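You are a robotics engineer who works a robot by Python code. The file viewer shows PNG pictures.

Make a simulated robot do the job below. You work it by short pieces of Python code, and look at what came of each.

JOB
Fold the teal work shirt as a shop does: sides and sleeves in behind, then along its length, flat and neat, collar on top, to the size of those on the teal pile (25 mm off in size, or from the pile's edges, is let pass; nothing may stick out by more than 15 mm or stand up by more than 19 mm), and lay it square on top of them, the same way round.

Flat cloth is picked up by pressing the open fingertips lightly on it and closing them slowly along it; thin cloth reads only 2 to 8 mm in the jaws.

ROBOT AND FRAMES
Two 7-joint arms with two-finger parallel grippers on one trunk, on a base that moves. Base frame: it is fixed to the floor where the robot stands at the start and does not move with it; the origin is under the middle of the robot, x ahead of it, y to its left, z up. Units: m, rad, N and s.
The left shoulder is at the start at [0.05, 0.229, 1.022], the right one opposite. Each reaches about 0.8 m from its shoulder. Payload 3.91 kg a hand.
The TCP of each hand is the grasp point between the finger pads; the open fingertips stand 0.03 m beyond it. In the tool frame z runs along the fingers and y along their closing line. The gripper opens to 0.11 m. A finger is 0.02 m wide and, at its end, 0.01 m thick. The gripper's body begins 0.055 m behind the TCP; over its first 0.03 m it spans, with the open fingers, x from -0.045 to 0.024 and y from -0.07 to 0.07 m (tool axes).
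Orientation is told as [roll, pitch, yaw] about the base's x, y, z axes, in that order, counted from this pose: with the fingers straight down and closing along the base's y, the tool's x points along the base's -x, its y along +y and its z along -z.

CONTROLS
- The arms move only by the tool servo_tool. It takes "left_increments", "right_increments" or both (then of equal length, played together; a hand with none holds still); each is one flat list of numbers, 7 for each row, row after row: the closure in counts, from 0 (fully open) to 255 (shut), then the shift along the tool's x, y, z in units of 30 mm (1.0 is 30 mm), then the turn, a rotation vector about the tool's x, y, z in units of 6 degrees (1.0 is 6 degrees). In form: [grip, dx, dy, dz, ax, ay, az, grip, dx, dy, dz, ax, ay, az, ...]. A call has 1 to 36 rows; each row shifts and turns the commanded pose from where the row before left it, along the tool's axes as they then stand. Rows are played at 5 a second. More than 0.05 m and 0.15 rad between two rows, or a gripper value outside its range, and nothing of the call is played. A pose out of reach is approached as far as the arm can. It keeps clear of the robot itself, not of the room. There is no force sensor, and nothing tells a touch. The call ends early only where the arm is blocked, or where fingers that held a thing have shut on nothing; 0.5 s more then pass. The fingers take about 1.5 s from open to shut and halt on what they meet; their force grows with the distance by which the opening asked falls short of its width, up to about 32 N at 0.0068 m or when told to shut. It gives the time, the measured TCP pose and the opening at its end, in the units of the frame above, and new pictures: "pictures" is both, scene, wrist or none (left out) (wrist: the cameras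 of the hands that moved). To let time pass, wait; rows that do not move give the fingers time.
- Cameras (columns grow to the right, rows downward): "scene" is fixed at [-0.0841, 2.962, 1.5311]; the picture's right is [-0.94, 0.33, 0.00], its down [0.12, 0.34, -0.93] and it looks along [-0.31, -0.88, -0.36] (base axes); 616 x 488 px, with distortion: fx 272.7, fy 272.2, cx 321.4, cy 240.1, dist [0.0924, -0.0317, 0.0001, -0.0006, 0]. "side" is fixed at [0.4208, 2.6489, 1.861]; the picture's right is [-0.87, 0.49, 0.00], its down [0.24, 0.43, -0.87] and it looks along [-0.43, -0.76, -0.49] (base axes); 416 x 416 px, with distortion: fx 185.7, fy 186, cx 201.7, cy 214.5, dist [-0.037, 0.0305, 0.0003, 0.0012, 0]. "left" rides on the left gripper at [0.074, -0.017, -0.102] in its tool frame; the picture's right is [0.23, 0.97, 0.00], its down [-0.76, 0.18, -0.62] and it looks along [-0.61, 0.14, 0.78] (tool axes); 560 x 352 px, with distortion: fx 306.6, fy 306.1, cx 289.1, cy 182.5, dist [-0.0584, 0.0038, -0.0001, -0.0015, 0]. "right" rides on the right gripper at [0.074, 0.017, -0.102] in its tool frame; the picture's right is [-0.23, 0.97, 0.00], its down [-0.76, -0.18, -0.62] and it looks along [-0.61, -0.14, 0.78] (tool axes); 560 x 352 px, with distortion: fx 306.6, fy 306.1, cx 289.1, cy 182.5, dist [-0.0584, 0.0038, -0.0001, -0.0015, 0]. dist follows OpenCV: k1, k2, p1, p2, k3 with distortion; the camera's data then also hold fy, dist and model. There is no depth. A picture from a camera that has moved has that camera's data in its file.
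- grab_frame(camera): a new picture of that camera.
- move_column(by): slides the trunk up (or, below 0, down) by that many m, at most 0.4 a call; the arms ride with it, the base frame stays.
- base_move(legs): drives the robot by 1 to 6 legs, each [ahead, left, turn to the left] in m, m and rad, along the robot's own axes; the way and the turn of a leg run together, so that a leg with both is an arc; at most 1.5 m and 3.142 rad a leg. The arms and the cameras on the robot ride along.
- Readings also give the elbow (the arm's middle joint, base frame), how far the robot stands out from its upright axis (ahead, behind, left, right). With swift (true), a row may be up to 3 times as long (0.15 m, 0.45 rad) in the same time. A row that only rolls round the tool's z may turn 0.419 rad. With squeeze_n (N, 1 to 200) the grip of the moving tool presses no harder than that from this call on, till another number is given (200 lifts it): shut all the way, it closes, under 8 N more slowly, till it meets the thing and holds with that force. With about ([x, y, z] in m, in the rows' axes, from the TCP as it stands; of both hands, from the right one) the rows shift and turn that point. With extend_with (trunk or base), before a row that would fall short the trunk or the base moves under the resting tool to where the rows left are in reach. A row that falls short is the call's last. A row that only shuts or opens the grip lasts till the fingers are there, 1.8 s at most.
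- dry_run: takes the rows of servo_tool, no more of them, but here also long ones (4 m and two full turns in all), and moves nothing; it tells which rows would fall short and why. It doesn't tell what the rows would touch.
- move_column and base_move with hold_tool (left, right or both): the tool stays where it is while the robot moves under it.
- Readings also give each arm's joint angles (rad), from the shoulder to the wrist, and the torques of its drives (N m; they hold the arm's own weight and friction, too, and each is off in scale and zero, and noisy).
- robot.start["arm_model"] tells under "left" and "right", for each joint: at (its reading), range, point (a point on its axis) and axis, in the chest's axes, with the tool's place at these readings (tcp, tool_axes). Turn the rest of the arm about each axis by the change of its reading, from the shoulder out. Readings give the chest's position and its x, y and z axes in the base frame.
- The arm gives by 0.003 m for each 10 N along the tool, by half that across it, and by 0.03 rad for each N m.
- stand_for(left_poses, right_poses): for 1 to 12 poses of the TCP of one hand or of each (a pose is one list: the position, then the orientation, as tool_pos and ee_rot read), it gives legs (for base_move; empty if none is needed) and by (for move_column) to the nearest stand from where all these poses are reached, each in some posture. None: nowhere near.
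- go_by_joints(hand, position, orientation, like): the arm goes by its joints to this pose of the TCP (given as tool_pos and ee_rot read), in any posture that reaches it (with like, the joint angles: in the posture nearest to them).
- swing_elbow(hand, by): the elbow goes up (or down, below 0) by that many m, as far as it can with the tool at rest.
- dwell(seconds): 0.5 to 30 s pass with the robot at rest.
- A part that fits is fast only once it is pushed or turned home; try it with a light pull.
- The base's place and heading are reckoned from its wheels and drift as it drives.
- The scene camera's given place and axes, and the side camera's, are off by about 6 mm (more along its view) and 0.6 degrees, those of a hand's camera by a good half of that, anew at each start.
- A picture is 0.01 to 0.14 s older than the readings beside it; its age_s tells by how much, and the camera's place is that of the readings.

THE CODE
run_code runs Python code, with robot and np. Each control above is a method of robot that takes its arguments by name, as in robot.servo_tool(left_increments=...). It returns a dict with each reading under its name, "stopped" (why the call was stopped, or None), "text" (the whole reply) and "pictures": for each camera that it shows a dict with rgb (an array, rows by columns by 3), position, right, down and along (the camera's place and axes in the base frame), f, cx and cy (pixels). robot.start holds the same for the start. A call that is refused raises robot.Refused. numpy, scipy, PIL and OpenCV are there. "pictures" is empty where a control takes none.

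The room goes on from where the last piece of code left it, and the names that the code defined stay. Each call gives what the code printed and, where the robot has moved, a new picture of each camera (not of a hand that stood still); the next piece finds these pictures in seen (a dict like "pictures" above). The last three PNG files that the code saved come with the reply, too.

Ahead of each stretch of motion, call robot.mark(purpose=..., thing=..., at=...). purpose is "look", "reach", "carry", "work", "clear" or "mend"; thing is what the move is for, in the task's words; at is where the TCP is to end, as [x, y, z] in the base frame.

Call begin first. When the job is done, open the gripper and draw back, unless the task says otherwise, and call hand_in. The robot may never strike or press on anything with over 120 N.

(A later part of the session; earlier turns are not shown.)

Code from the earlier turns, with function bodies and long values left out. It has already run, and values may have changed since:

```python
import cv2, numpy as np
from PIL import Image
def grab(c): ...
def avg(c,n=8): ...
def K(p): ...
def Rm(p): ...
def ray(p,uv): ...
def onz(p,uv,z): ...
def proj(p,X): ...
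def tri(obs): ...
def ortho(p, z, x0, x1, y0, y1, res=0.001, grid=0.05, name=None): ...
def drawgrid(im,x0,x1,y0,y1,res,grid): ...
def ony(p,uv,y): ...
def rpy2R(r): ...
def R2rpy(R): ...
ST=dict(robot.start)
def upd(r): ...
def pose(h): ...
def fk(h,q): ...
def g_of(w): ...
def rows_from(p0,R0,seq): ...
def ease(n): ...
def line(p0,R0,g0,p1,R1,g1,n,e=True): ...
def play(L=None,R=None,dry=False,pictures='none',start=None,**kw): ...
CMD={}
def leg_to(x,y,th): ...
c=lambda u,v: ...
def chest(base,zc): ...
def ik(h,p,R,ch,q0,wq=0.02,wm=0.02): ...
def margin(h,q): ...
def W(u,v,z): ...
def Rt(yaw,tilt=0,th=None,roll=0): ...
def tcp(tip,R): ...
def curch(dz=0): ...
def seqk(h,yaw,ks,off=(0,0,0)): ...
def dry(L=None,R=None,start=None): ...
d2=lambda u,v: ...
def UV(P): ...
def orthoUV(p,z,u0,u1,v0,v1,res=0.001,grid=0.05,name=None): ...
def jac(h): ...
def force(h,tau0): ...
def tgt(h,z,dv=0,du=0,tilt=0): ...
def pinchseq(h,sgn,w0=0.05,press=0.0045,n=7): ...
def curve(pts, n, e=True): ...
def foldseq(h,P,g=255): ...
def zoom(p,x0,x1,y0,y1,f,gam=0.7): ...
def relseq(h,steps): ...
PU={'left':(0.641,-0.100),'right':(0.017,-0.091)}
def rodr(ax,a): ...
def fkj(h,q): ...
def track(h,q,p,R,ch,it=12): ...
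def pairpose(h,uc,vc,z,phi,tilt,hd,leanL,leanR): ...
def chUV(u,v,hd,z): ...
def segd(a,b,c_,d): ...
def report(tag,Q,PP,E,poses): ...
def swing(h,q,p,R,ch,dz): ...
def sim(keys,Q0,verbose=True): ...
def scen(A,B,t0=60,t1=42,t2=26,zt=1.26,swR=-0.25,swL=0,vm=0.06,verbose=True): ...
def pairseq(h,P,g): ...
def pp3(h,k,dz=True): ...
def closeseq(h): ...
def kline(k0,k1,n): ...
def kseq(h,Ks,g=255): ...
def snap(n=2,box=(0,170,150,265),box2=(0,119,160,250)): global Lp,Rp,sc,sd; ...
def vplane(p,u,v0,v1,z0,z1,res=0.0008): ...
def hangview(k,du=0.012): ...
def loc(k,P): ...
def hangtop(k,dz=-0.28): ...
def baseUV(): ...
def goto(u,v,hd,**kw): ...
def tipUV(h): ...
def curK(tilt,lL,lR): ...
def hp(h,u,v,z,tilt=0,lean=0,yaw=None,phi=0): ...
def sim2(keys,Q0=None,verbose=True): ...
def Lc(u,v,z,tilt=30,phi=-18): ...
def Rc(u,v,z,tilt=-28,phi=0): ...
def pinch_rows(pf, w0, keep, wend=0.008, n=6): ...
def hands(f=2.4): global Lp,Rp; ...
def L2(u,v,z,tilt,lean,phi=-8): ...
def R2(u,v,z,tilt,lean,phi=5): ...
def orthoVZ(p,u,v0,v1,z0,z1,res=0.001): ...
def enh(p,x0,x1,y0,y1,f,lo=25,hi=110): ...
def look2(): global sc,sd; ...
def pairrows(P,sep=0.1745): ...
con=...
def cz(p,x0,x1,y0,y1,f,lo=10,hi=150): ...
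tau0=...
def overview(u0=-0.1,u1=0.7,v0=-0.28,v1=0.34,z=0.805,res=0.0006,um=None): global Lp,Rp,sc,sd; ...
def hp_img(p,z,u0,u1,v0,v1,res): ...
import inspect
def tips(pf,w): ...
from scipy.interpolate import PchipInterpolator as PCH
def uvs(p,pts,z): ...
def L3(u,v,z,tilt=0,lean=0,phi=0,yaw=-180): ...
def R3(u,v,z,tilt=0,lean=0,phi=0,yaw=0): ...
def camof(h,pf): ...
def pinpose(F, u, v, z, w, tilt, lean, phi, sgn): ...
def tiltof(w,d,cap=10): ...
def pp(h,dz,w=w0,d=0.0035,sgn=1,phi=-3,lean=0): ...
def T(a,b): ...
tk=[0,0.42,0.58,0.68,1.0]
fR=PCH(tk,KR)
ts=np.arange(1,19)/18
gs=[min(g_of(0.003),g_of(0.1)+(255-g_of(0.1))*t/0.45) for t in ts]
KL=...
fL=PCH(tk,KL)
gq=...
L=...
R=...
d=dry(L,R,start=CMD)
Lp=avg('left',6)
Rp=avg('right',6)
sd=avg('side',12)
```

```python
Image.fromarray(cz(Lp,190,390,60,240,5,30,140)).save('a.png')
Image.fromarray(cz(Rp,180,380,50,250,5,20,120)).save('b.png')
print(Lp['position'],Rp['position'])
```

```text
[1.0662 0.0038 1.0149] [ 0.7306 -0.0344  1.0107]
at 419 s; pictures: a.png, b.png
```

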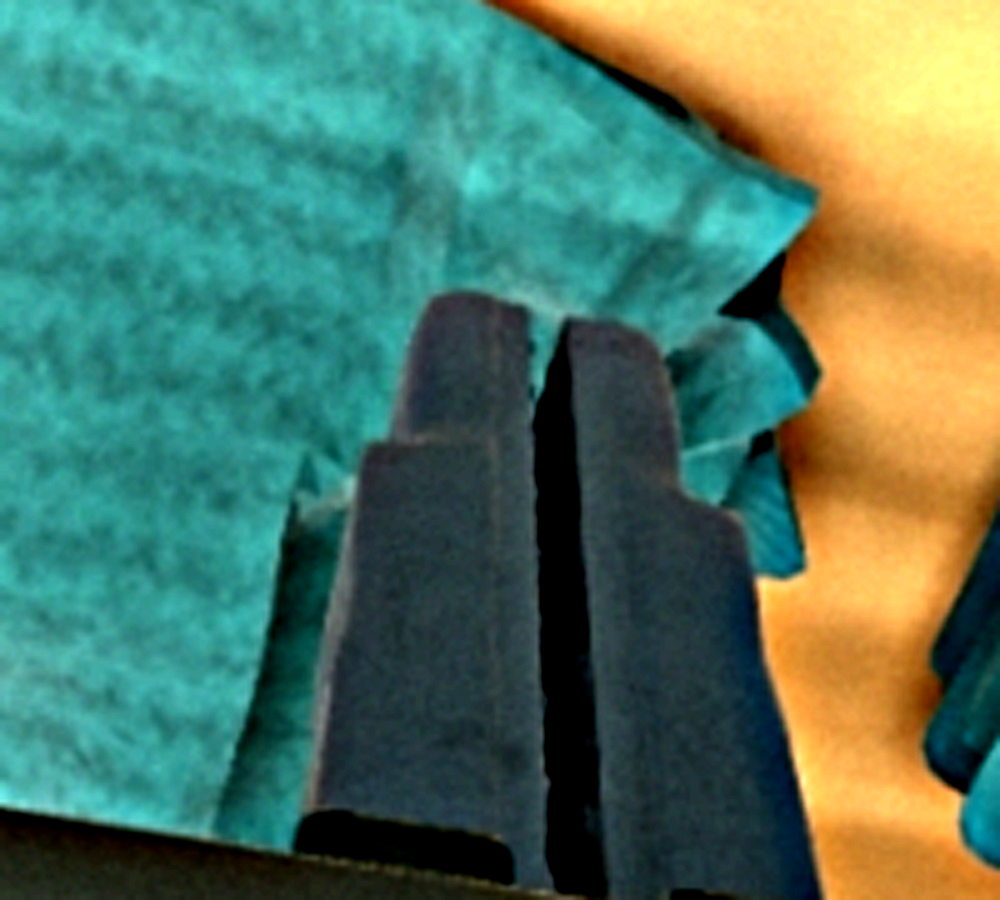

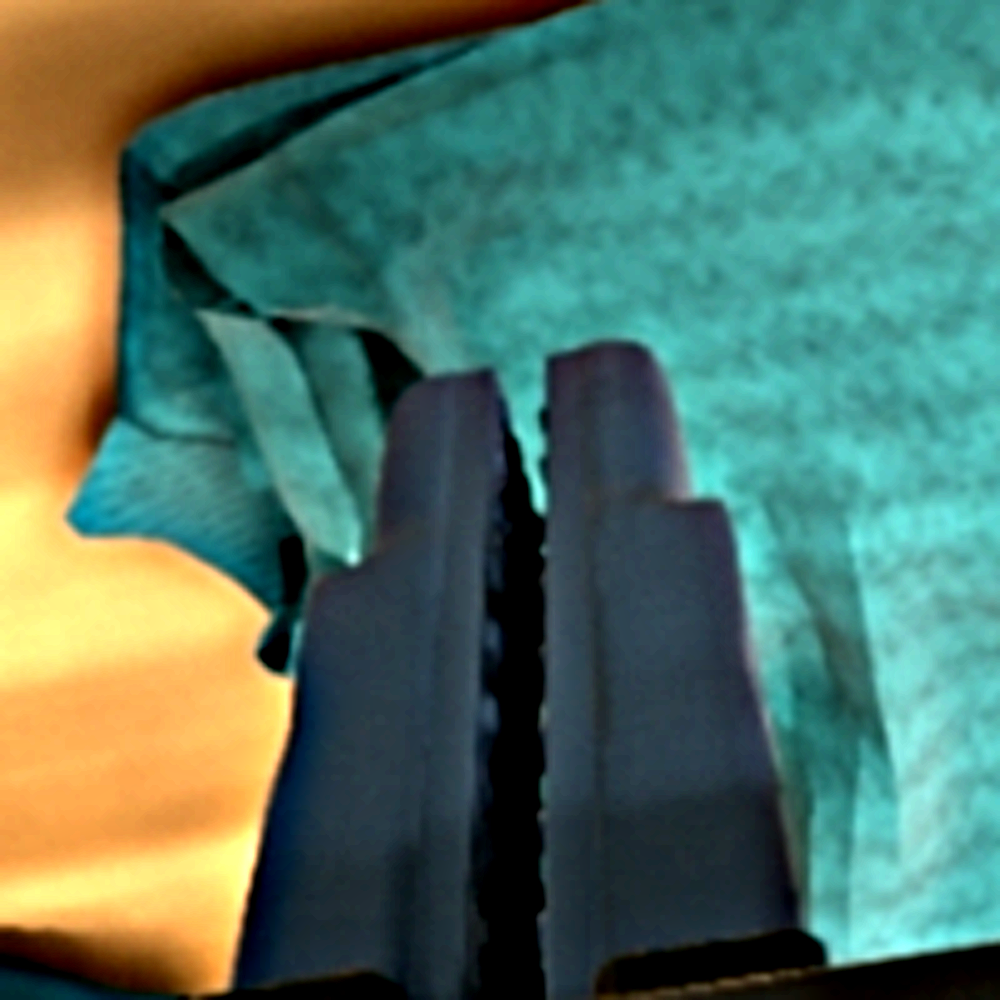

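```python
L=[(*L3(-0.036,0.047,0.868,6,7,0),gq),(*L3(-0.046,0.046,0.848,8,7,0),gq),(*L3(-0.049,0.046,0.826,9,7,0),gq),(*L3(-0.05,0.046,0.812,9,7,0),gq),(*L3(-0.05,0.046,0.8065,9,7,0),gq),(*L3(-0.05,0.046,0.8055,9,7,0),gq)]
R=[(*R3(-0.034,-0.159,0.871,-3,0,0),gq),(*R3(-0.044,-0.158,0.851,-2,0,0),gq),(*R3(-0.047,-0.158,0.829,-1,0,0),gq),(*R3(-0.048,-0.158,0.815,0,0,0),gq),(*R3(-0.048,-0.158,0.809,0,0,0),gq),(*R3(-0.048,-0.158,0.808,0,0,0),gq)]
d=dry(L,R,start=CMD); print(d)
if d.startswith('every'):
    r=play(L,R,start=CMD)
    for h in PU: print(h,tipUV(h))
    hands(2.0); import shutil; shutil.copy('a.png','c.png')
    tk=[0,0.25,0.55,1]
    fL=PCH(tk,np.array([(-0.05,0.046,0.8055,9,7,0),(-0.046,0.046,0.85,8,7,0),(0.01,0.047,0.92,5,7,0),(0.12,0.05,0.95,2,6,0)]))
    fR=PCH(tk,np.array([(-0.048,-0.158,0.808,0,0,0),(-0.044,-0.158,0.853,0,0,0),(0.01,-0.158,0.923,0,-2,0),(0.12,-0.158,0.953,0,-5,0)]))
    ts=ease(12); L=[(*L3(*fL(t)),gq) for t in ts]; R=[(*R3(*fR(t)),gq) for t in ts]
    d=dry(L,R,start=CMD); print(d)
    robot.mark(purpose='reach',thing='lengthwise fold of the teal work shirt',at=[float(x) for x in L3(0.24,0.07,0.81)[0]])
    r=play(L,R,start=CMD)
    hands(2.2); sc=avg('scene',12)
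    A=con(orthoUV(Lp,0.812,-0.14,0.32,-0.22,0.12,0.0006),15,180); B=con(orthoUV(Rp,0.812,-0.14,0.32,-0.22,0.12,0.0006),10,150)
    Image.fromarray(np.vstack([A,B])).save('b.png')
```

```text
every row is in reach
left pos [ 1.007  -0.0479  0.8385] err [-0.0001 -0.0003  0.0036] rot [ 0.157  0.12  -3.059] w 0.0022 elbow [0.793, 0.1999, 1.1011]
right pos [ 0.8078 -0.0621  0.8396] err [0.0005 0.0006 0.0016] rot [0.005 0.    0.063] w 0.0031 elbow [0.7962, -0.3298, 1.1679]
t 420.9 stopped None chest [0.4925, 0.0748, 1.2395]
left [-0.0502  0.0459  0.8091]
right [-0.0473 -0.1574  0.8096]
every row is in reach
left pos [1.0008 0.1189 0.9792] err [-0.0005  0.0002 -0.0006] rot [ 0.038  0.101 -3.074] w 0.002 elbow [0.823, 0.38, 1.148]
right pos [0.7998 0.1056 0.9827] err [ 0.0003  0.0005 -0.0002] rot [-0.002  0.084  0.06 ] w 0.0031 elbow [0.86, -0.186, 1.2231]
t 427.5 stopped None chest [0.4937, 0.0743, 1.2408]
at 427 s; pictures: scene, right, left, side, c.png, a.png, b.png
```

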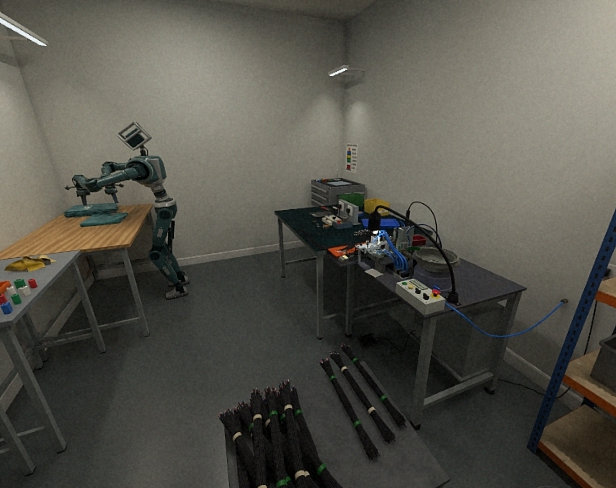

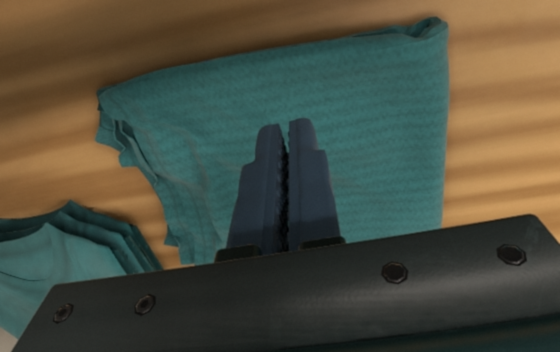

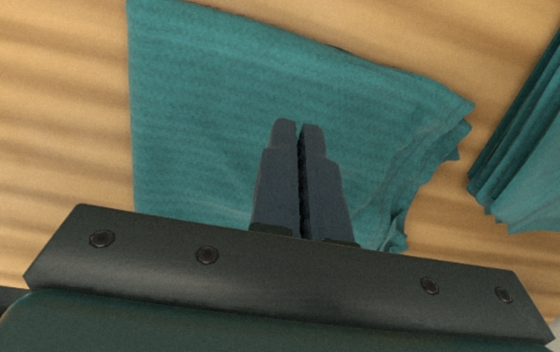

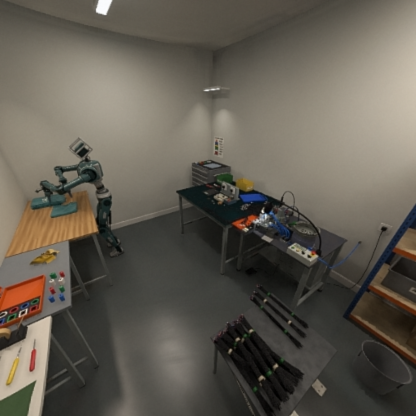

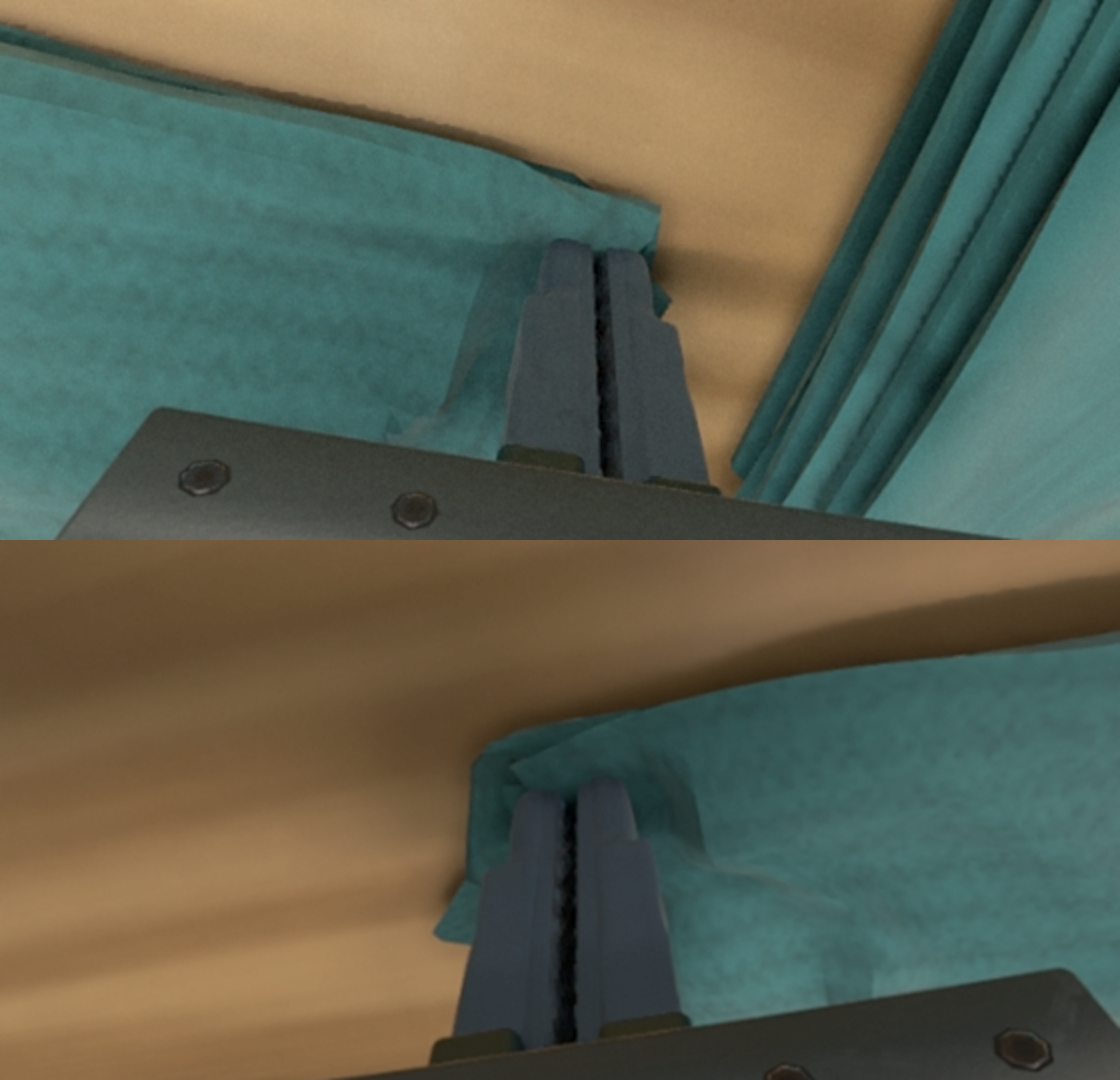

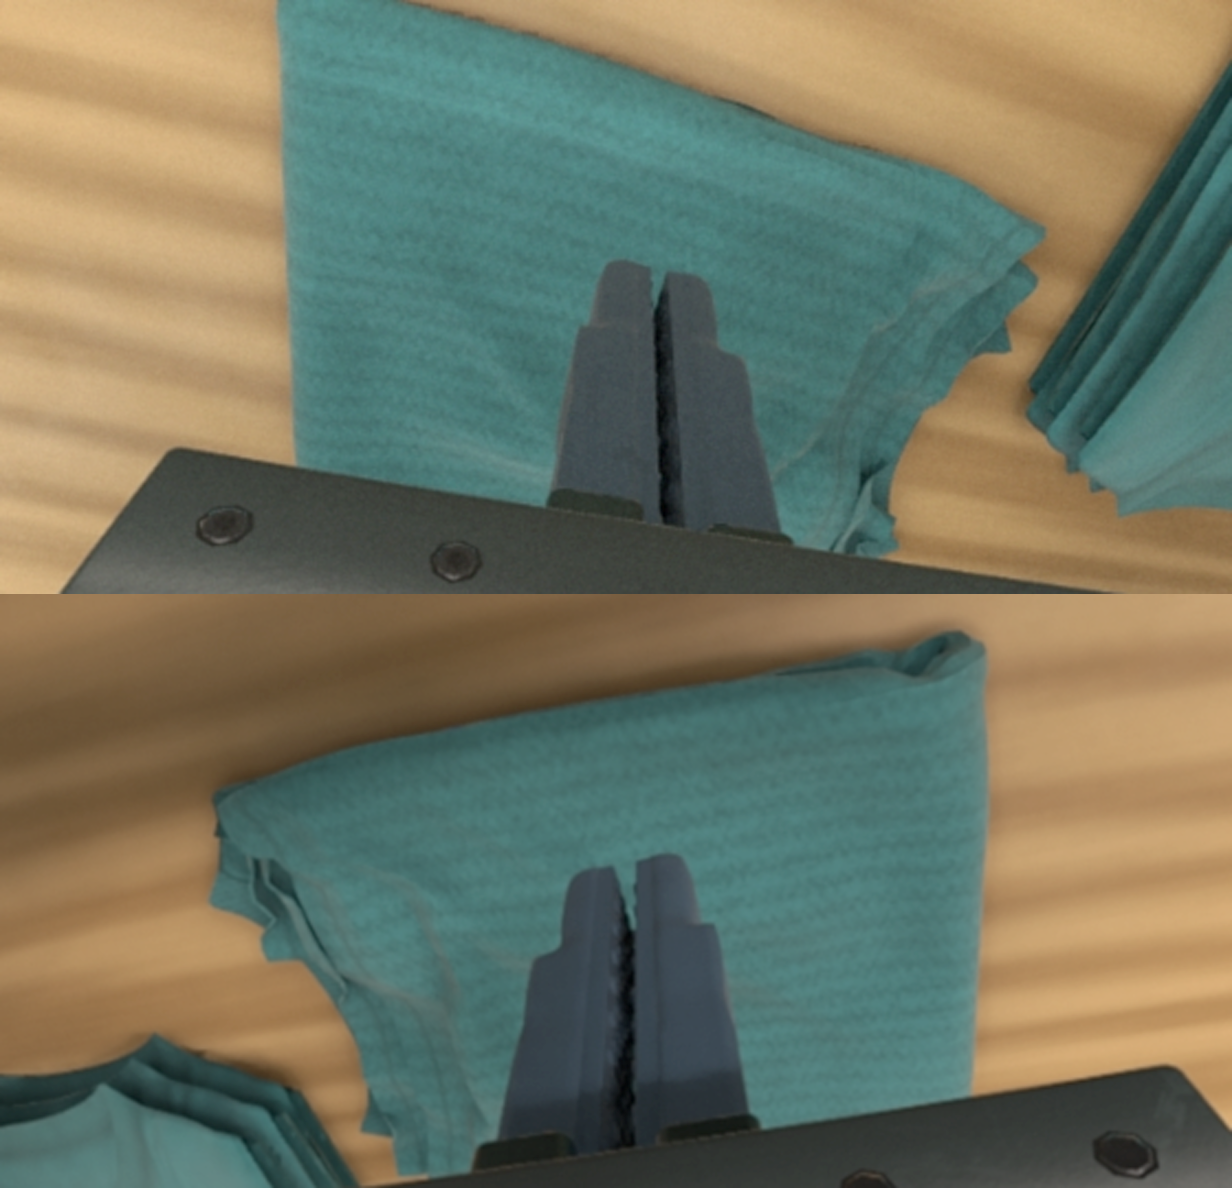

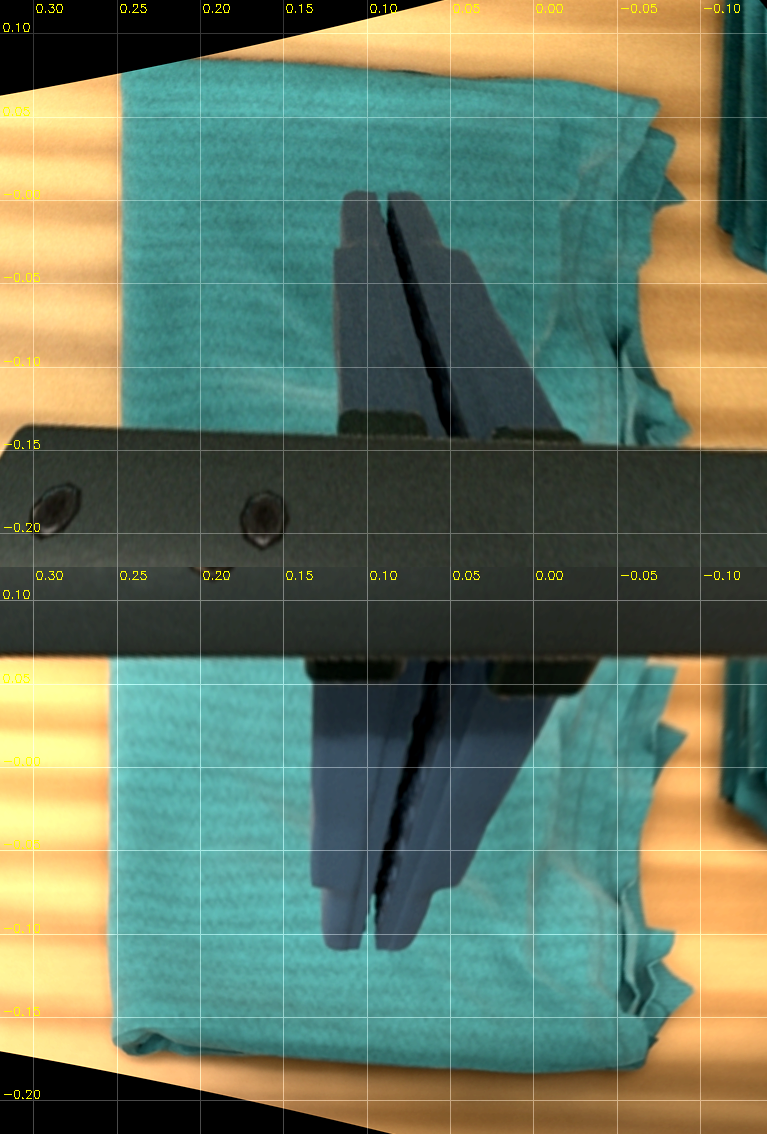

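```python
Lp=avg('left',6);Rp=avg('right',6)
def T(a,b):
    X,e=tri([(Lp,a),(Rp,b)]); return np.round(UV(X).ravel(),4).tolist(),np.round(np.ravel(e),1).tolist()
Image.fromarray(cz(Lp,360,500,80,260,6,30,160)).save('a.png')
Image.fromarray(cz(Rp,80,240,75,270,5.5,20,130)).save('b.png')
Image.fromarray(cz(sc,62,132,195,232,18,10,140)).save('c.png')
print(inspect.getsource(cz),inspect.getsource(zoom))
```

```text
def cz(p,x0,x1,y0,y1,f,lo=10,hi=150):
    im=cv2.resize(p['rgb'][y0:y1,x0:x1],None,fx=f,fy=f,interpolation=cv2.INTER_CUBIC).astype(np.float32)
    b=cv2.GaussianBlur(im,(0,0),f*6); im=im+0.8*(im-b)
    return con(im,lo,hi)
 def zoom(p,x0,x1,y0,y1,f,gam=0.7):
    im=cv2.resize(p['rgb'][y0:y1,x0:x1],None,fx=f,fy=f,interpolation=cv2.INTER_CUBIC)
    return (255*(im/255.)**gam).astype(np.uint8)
at 427 s; pictures: a.png, b.png, c.png
```

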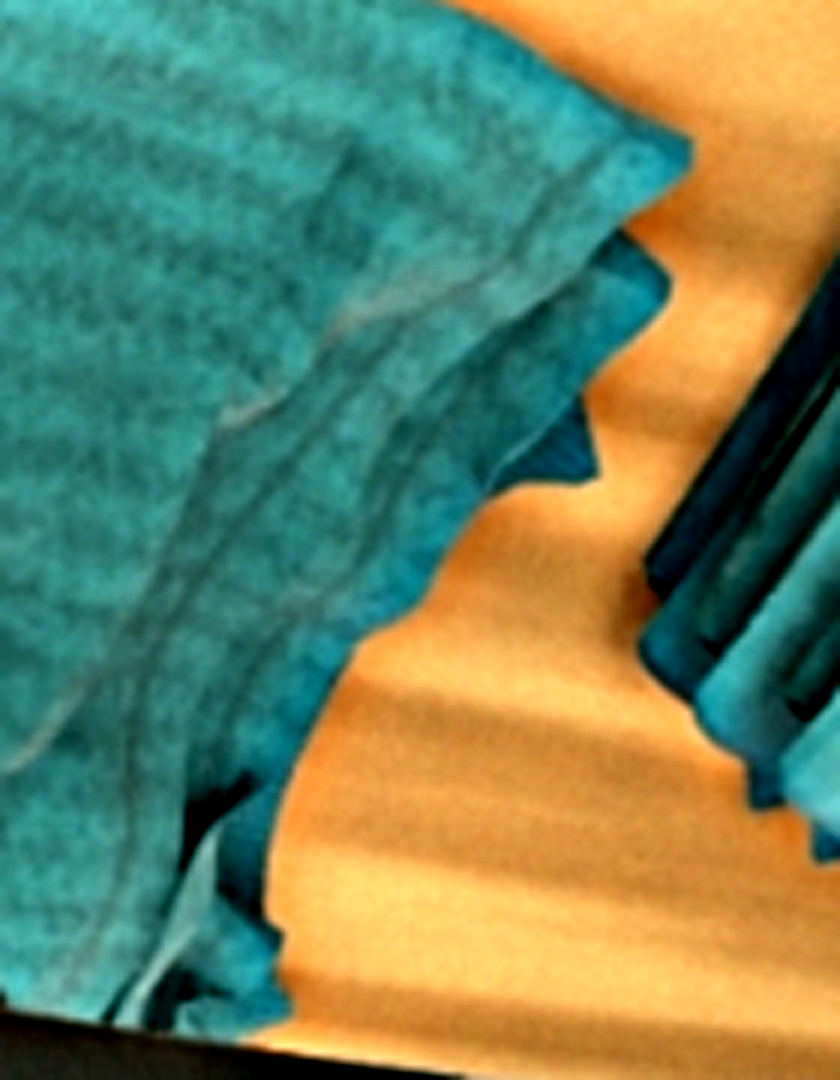

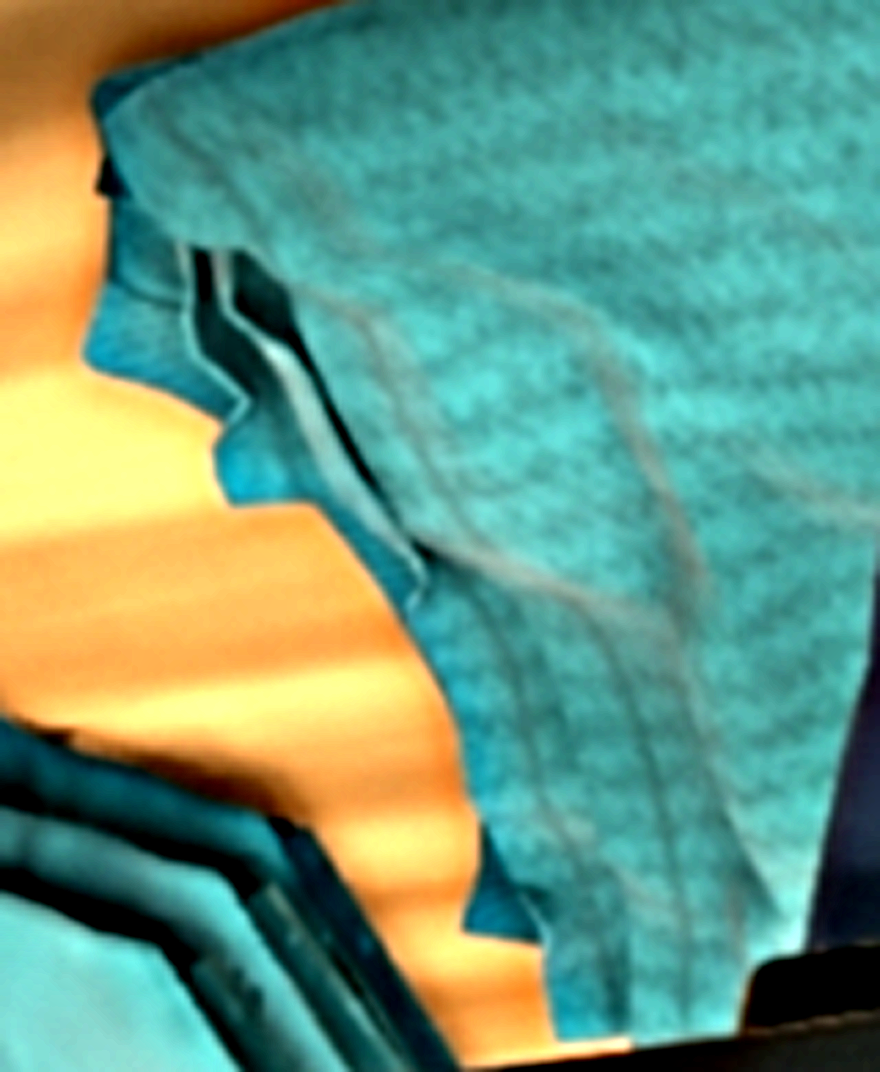

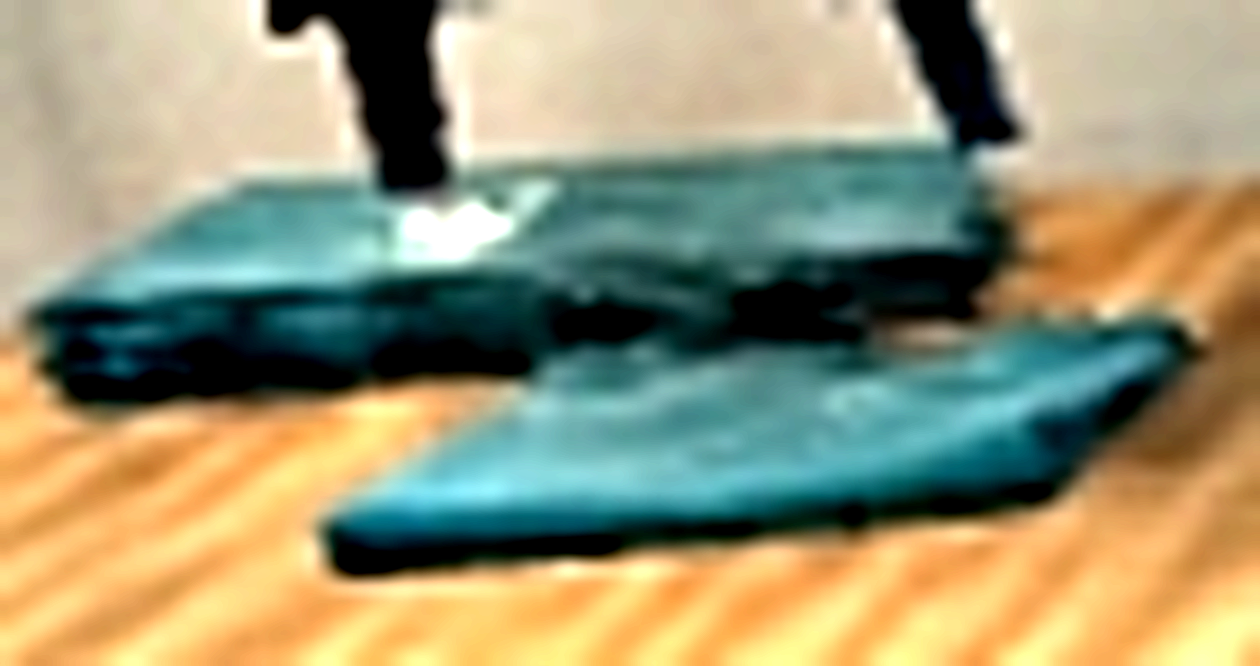

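```python
def a2(x,y,x0,y0,f): return (x0+(x+0.5)/f-0.5,y0+(y+0.5)/f-0.5)
A_=lambda x,y:a2(x,y,360,80,6); B_=lambda x,y:a2(x,y,80,75,5.5)
print('far collar tip',T(A_(598,478),B_(466,930)))
print('back hem far corner',T(A_(668,285),B_(558,1038)))
print('near collar tip',T(A_(292,1015),B_(85,358)))
print('near flap corner',T(A_(282,935),B_(232,502)))
print('upturned edge',T(A_(215,830),B_(425,575)))
```

```text
far collar tip ([-0.0782, 0.0061, 0.8274], [-0.1, -0.0, -0.1, 0.0])
back hem far corner ([-0.0708, 0.0413, 0.8288], [0.6, 0.3, 0.4, -0.3])
near collar tip ([-0.0929, -0.1353, 0.8147], [0.1, 0.1, 0.1, -0.1])
near flap corner ([-0.0722, -0.1053, 0.8251], [0.7, 0.4, 0.8, -0.4])
upturned edge ([-0.0449, -0.0814, 0.8246], [-0.3, -0.1, -0.3, 0.2])
at 427 s; pictures: none, as the robot has not moved
```

```python
def hpf(p,z,box,res,s1=1.2,s2=7):
    im=orthoUV(p,z,*box,res,grid=0).astype(np.float32); g=np.log(im.sum(2)+20)
    return cv2.GaussianBlur(g,(0,0),s1)-cv2.GaussianBlur(g,(0,0),s2), im
def sweep(pa,pb,box,zs,du=0.0,dv=0.0,res=0.001,win=9,s1=1.2,s2=7):
    C=[]; boxb=(box[0]+du,box[1]+du,box[2]+dv,box[3]+dv)
    for z in zs:
        a,_=hpf(pa,z,box,res,s1,s2); b,_=hpf(pb,z,boxb,res,s1,s2); H=min(a.shape[0],b.shape[0]);Wd=min(a.shape[1],b.shape[1]); a=np.clip(a[:H,:Wd],-.05,.05);b=np.clip(b[:H,:Wd],-.05,.05)
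        G=lambda x:cv2.GaussianBlur(x,(0,0),win)
        C.append(G(a*b)/np.sqrt(G(a*a)*G(b*b)+1e-12))
    return np.array(C)
zs=np.arange(0.79,0.85,0.001); box=(-0.1,0.34,-0.14,0.08)
for du in(-0.002,0.002,0.005,0.008):
    C=sweep(Lp,Rp,box,zs,du); print(du,C.max(0)[60:200,100:190].mean(), 'table',zs[C[:,60:190,20:75].mean((1,2)).argmax()],C[:,60:190,20:75].mean((1,2)).max())
def hmap(C,zs,box,res=0.001,z0=0.8,z1=0.85,thr=0.35,f=3):
    Z=zs[C.argmax(0)]; im=cv2.applyColorMap(np.uint8(np.clip((Z-z0)/(z1-z0),0,1)*255),cv2.COLORMAP_JET)[:,:,::-1].copy(); im[C.max(0)<thr]=0
    im=cv2.resize(im,None,fx=f,fy=f,interpolation=cv2.INTER_NEAREST)
    for i in range(10,Z.shape[0],20):
        for j in range(10,Z.shape[1],20):
            if C.max(0)[i,j]>thr: cv2.putText(im,str(int(round((Z[i,j]-0.8)*1000))),(j*f-10,i*f+4),0,0.5,(255,255,255),1,cv2.LINE_AA)
    return drawgrid(im,box[2],box[3],box[0],box[1],res/f,0.05)
C=sweep(Lp,Rp,box,zs,0.003); Image.fromarray(hmap(C,zs,box)).save('a.png')
```

```text
-0.002 0.52054286 table 0.806 0.90693635
0.002 0.5392379 table 0.806 0.94186044
0.005 0.6221188 table 0.806 0.95733553
0.008 0.5832194 table 0.806 0.9638483
at 427 s; pictures: a.png
```

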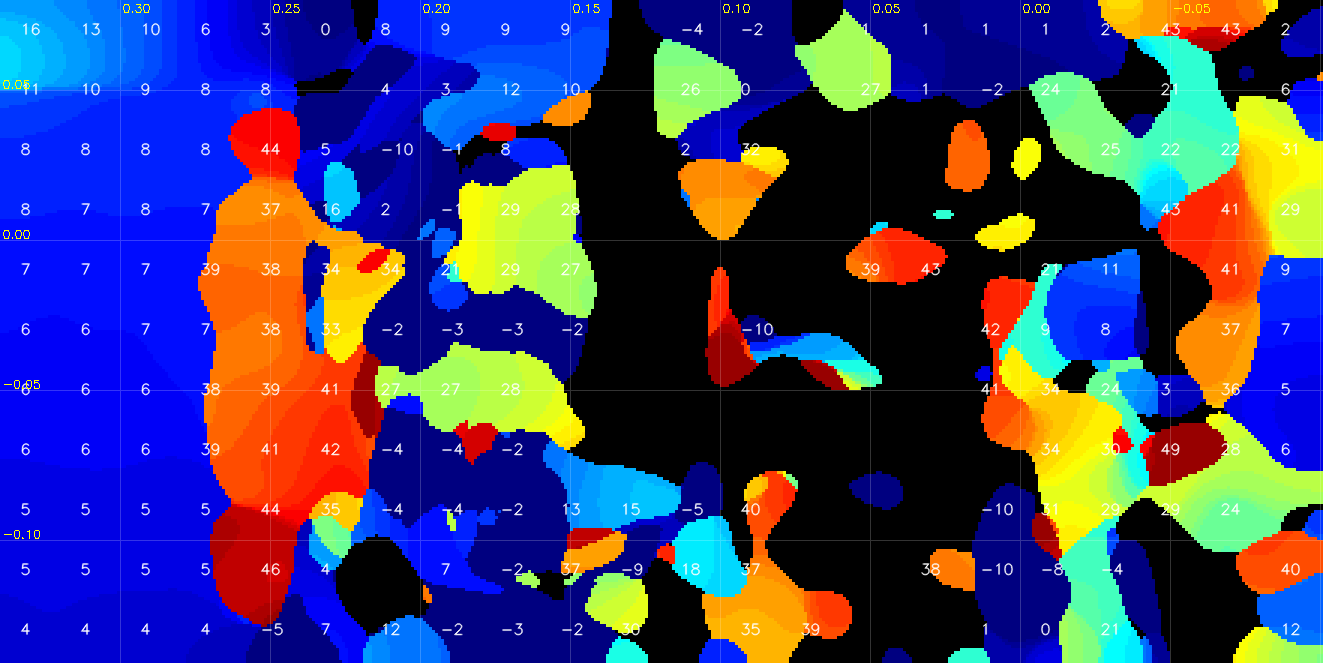

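```python
zs=np.arange(0.802,0.85,0.001)
best=[]
for du in(0.004,0.005,0.006,0.007,0.008):
    C=sweep(Lp,Rp,box,zs,du,s1=1.0,s2=5,win=7); best.append((C.max(0)[60:200,105:190].mean(),du)); print(best[-1])
du=max(best)[1]; C=sweep(Lp,Rp,box,zs,du,s1=1.0,s2=5,win=7)
Image.fromarray(hmap(C,zs,box,thr=0.45)).save('a.png')
```

```text
(np.float32(0.60831594), 0.004)
(np.float32(0.6496678), 0.005)
(np.float32(0.6542078), 0.006)
(np.float32(0.61949664), 0.007)
(np.float32(0.57879126), 0.008)
at 427 s; pictures: a.png
```

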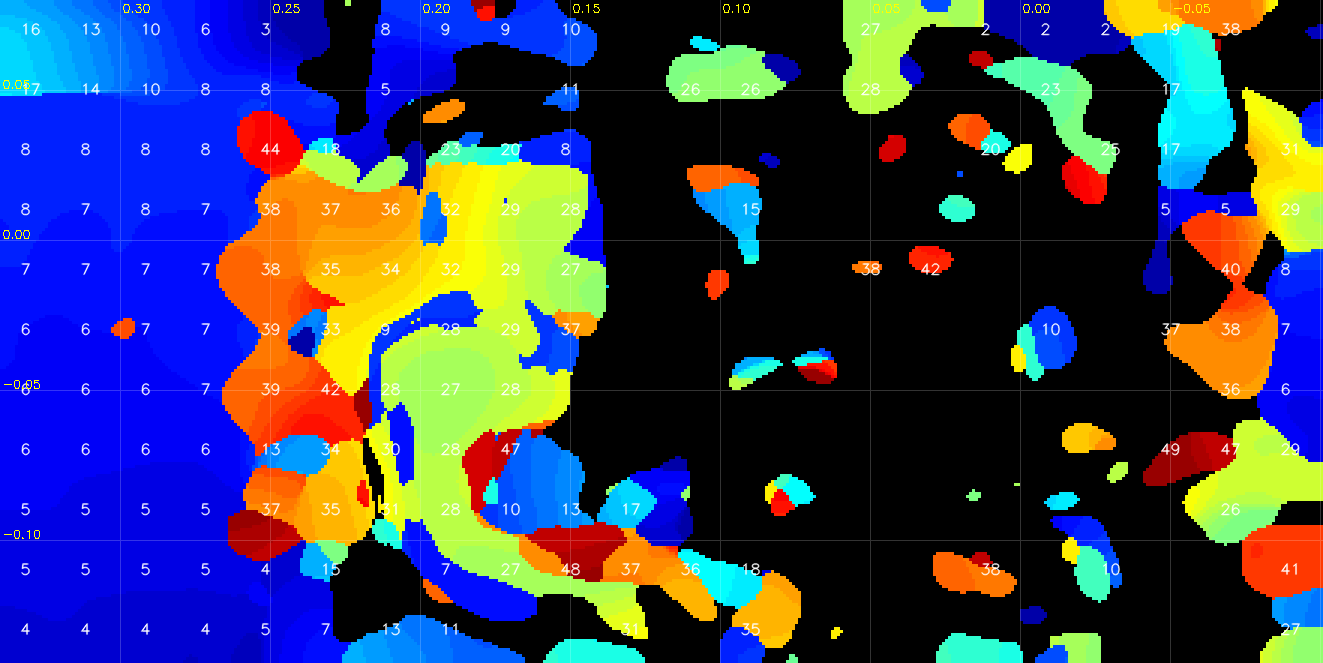

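```python
gq2=g_of(0.010); uf=0.236
def pat(F,v_list,zp,tilt,lean,start):
    s=[]
    for i,v in enumerate(v_list):
        if i==0:
            f=PCH([0,0.6,1],np.array([start,(uf-0.02,v,zp+0.075,tilt,lean,0),(uf,v,zp+0.03,tilt,lean,0)]))
            s+=[(*F(*f(t)),gq2) for t in np.arange(1,8)/7]
        else:
            v0=v_list[i-1]
            s+=[(*F(uf,v0,zp+0.018,tilt,lean,0),gq2),(*F(uf,v0*0.7+v*0.3,zp+0.034,tilt,lean,0),gq2),(*F(uf,v0*0.1+v*0.9,zp+0.034,tilt,lean,0),gq2)]
        s+=[(*F(uf,v,zp+dz,tilt,lean,0),gq2) for dz in(0.016,0.005,0.0,0.0)]
    return s
L=pat(L3,[0.070,0.026,-0.018],0.8055,0,-5,(0.12,0.05,0.95,2,6,0)); R=pat(R3,[-0.068,-0.112,-0.156],0.8075,0,6,(0.12,-0.158,0.953,0,-5,0))
d=dry(L,R,start=CMD); print(len(L),d)
b1=tuple(baseUV())
Q=sim2([('p1',L3(uf,0.07,0.805,0,-5),R3(uf,-0.068,0.807,0,6),b1),('p3',L3(uf,-0.018,0.805,0,-5),R3(uf,-0.156,0.807,0,6),b1)])
if d.startswith('every'):
    robot.mark(purpose='work',thing='press the lengthwise fold of the teal work shirt flat',at=[float(x) for x in L[-1][0]])
    r=play(L,R,start=CMD)
    for h in PU: print(h,tipUV(h))
    hands(2.2)
```

```text
25 every row is in reach
p1 err 0.000 0.000 L [ 1.07  0.34 -1.39  1.04  1.22 -1.4  -2.43] R [ 1.25 -0.24 -1.94  1.17  1.27 -1.18  1.52] m 0.57 0.16 Relb [-0.04 -0.14  1.14] d 0.12
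p3 err 0.000 0.000 L [ 0.99  0.54 -1.43  1.51  1.16 -1.42 -2.15] R [ 1.25 -0.24 -2.    1.46  1.17 -1.23  1.83] m 0.58 0.17 Relb [-0.04 -0.14  1.14] d 0.14
left pos [0.9316 0.2293 0.8376] err [-0.0004 -0.0003  0.0022] rot [ 0.    -0.091 -3.082] w 0.0101 elbow [0.762, 0.457, 1.0892]
right pos [0.7885 0.2216 0.8388] err [-0.      0.0009  0.0015] rot [-0.002 -0.106  0.063] w 0.0103 elbow [0.8291, -0.051, 1.1411]
t 432.7 stopped None chest [0.4932, 0.0743, 1.2387]
left [ 0.2357 -0.0186  0.8077]
right [ 0.2369 -0.156   0.809 ]
at 433 s; pictures: scene, right, left, side, a.png
```

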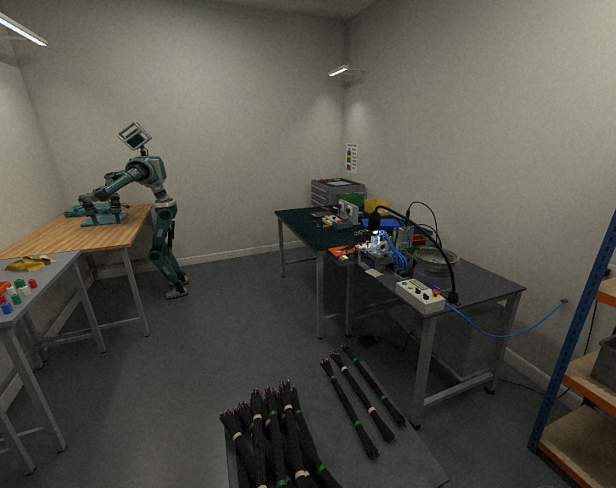

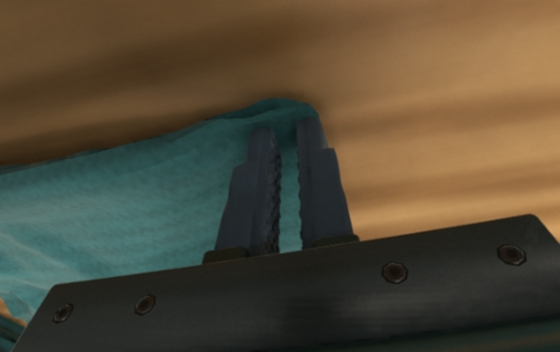

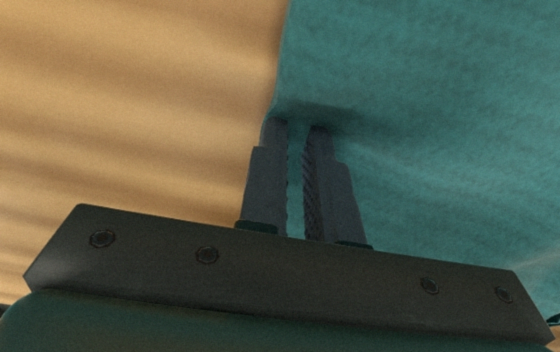

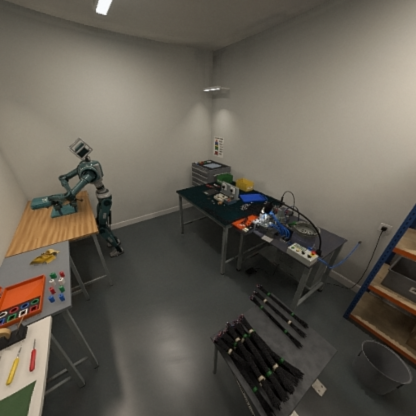

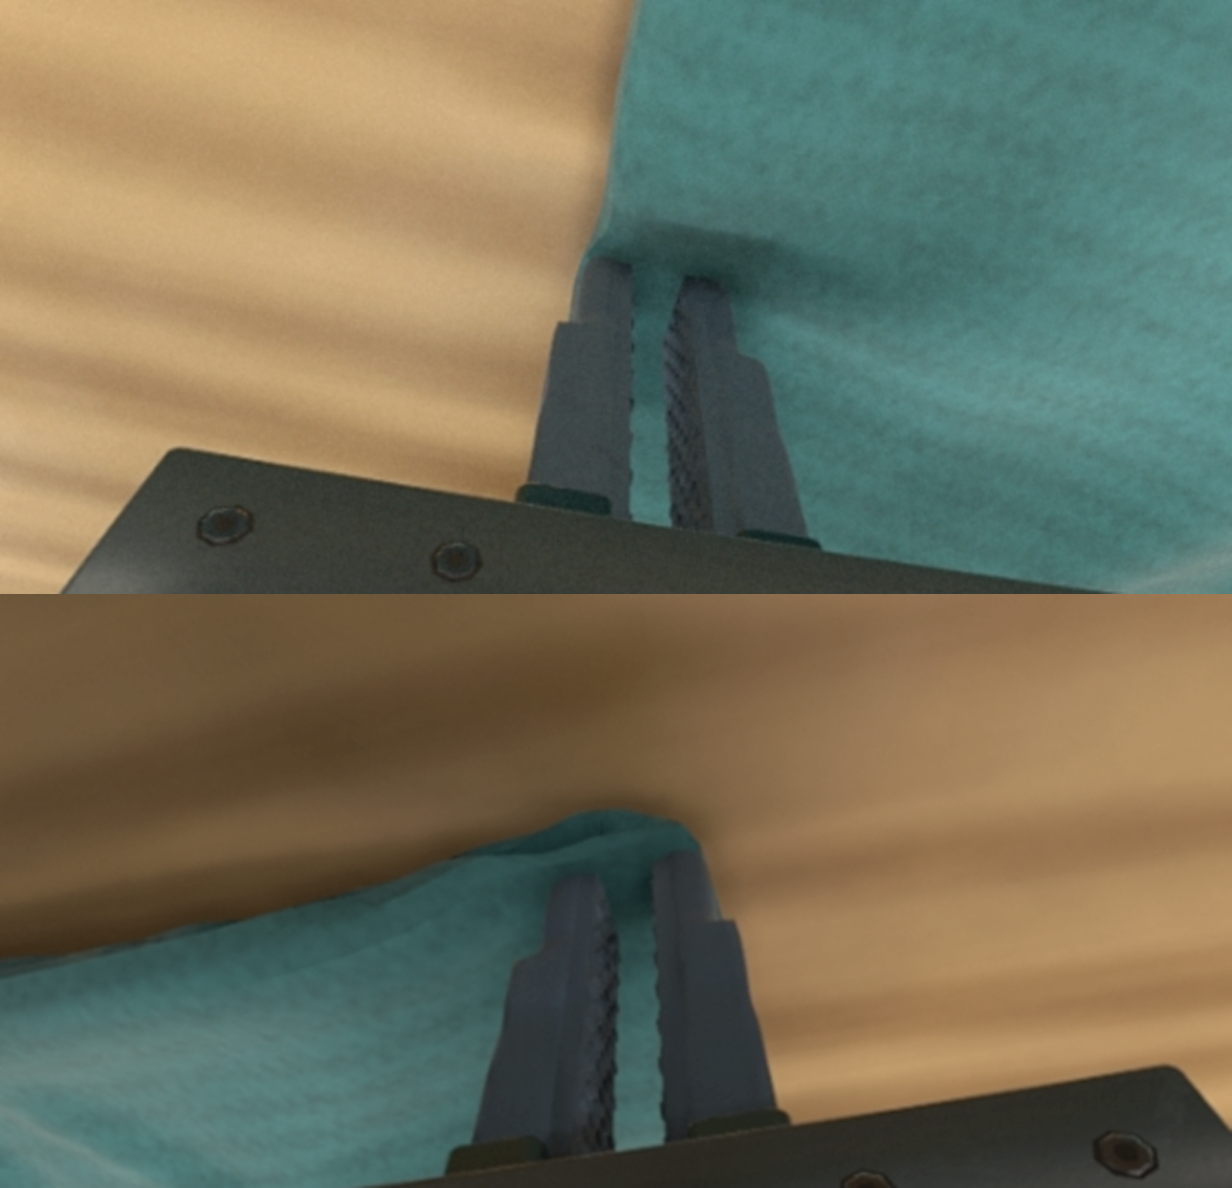

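```python
tk=[0,0.25,0.6,1]
fL=PCH(tk,np.array([(uf,-0.018,0.8055,0,-5,0),(uf-0.003,-0.015,0.85,0,-4,0),(0.19,0.015,0.93,1,2,0),(0.10,0.04,0.975,2,6,0)]))
fR=PCH(tk,np.array([(uf,-0.156,0.8075,0,6,0),(uf-0.003,-0.156,0.852,0,5,0),(0.19,-0.157,0.932,0,0,0),(0.10,-0.158,0.977,0,-5,0)]))
ts=ease(12); gs=[gq2*(1-np.clip((t-0.2)/0.8,0,1)) for t in ts]
L=[(*L3(*fL(t)),g) for t,g in zip(ts,gs)]; R=[(*R3(*fR(t)),g) for t,g in zip(ts,gs)]
d=dry(L,R,start=CMD); print(d)
robot.mark(purpose='reach',thing='collar end of the folded teal work shirt',at=[float(x) for x in L3(-0.05,0.035,0.81)[0]])
r=play(L,R,start=CMD)
Lp=avg('left',8);Rp=avg('right',8); sc=avg('scene',12)
A=con(orthoUV(Lp,0.815,-0.14,0.32,-0.22,0.12,0.0006),15,180); B=con(orthoUV(Rp,0.815,-0.14,0.32,-0.22,0.12,0.0006),10,150)
Image.fromarray(np.vstack([A,B])).save('b.png')
box=(-0.1,0.32,-0.18,0.1)
C=sweep(Lp,Rp,box,zs,0.006,s1=1.0,s2=5,win=7); Image.fromarray(hmap(C,zs,box,thr=0.45)).save('a.png')
Image.fromarray(cz(sc,62,132,195,232,18,10,140)).save('c.png')
```

```text
every row is in reach
left pos [0.9927 0.0982 1.0047] err [ 0.0002  0.0001 -0.0001] rot [ 0.039  0.103 -3.075] w 0.11 elbow [0.8289, 0.366, 1.1581]
right pos [0.8011 0.0848 1.0071] err [ 0.0004 -0.0004  0.0002] rot [0.003 0.089 0.063] w 0.1097 elbow [0.857, -0.211, 1.231]
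t 435.7 stopped None chest [0.4937, 0.0745, 1.2393]
at 436 s; pictures: scene, right, left, side, b.png, a.png, c.png
```

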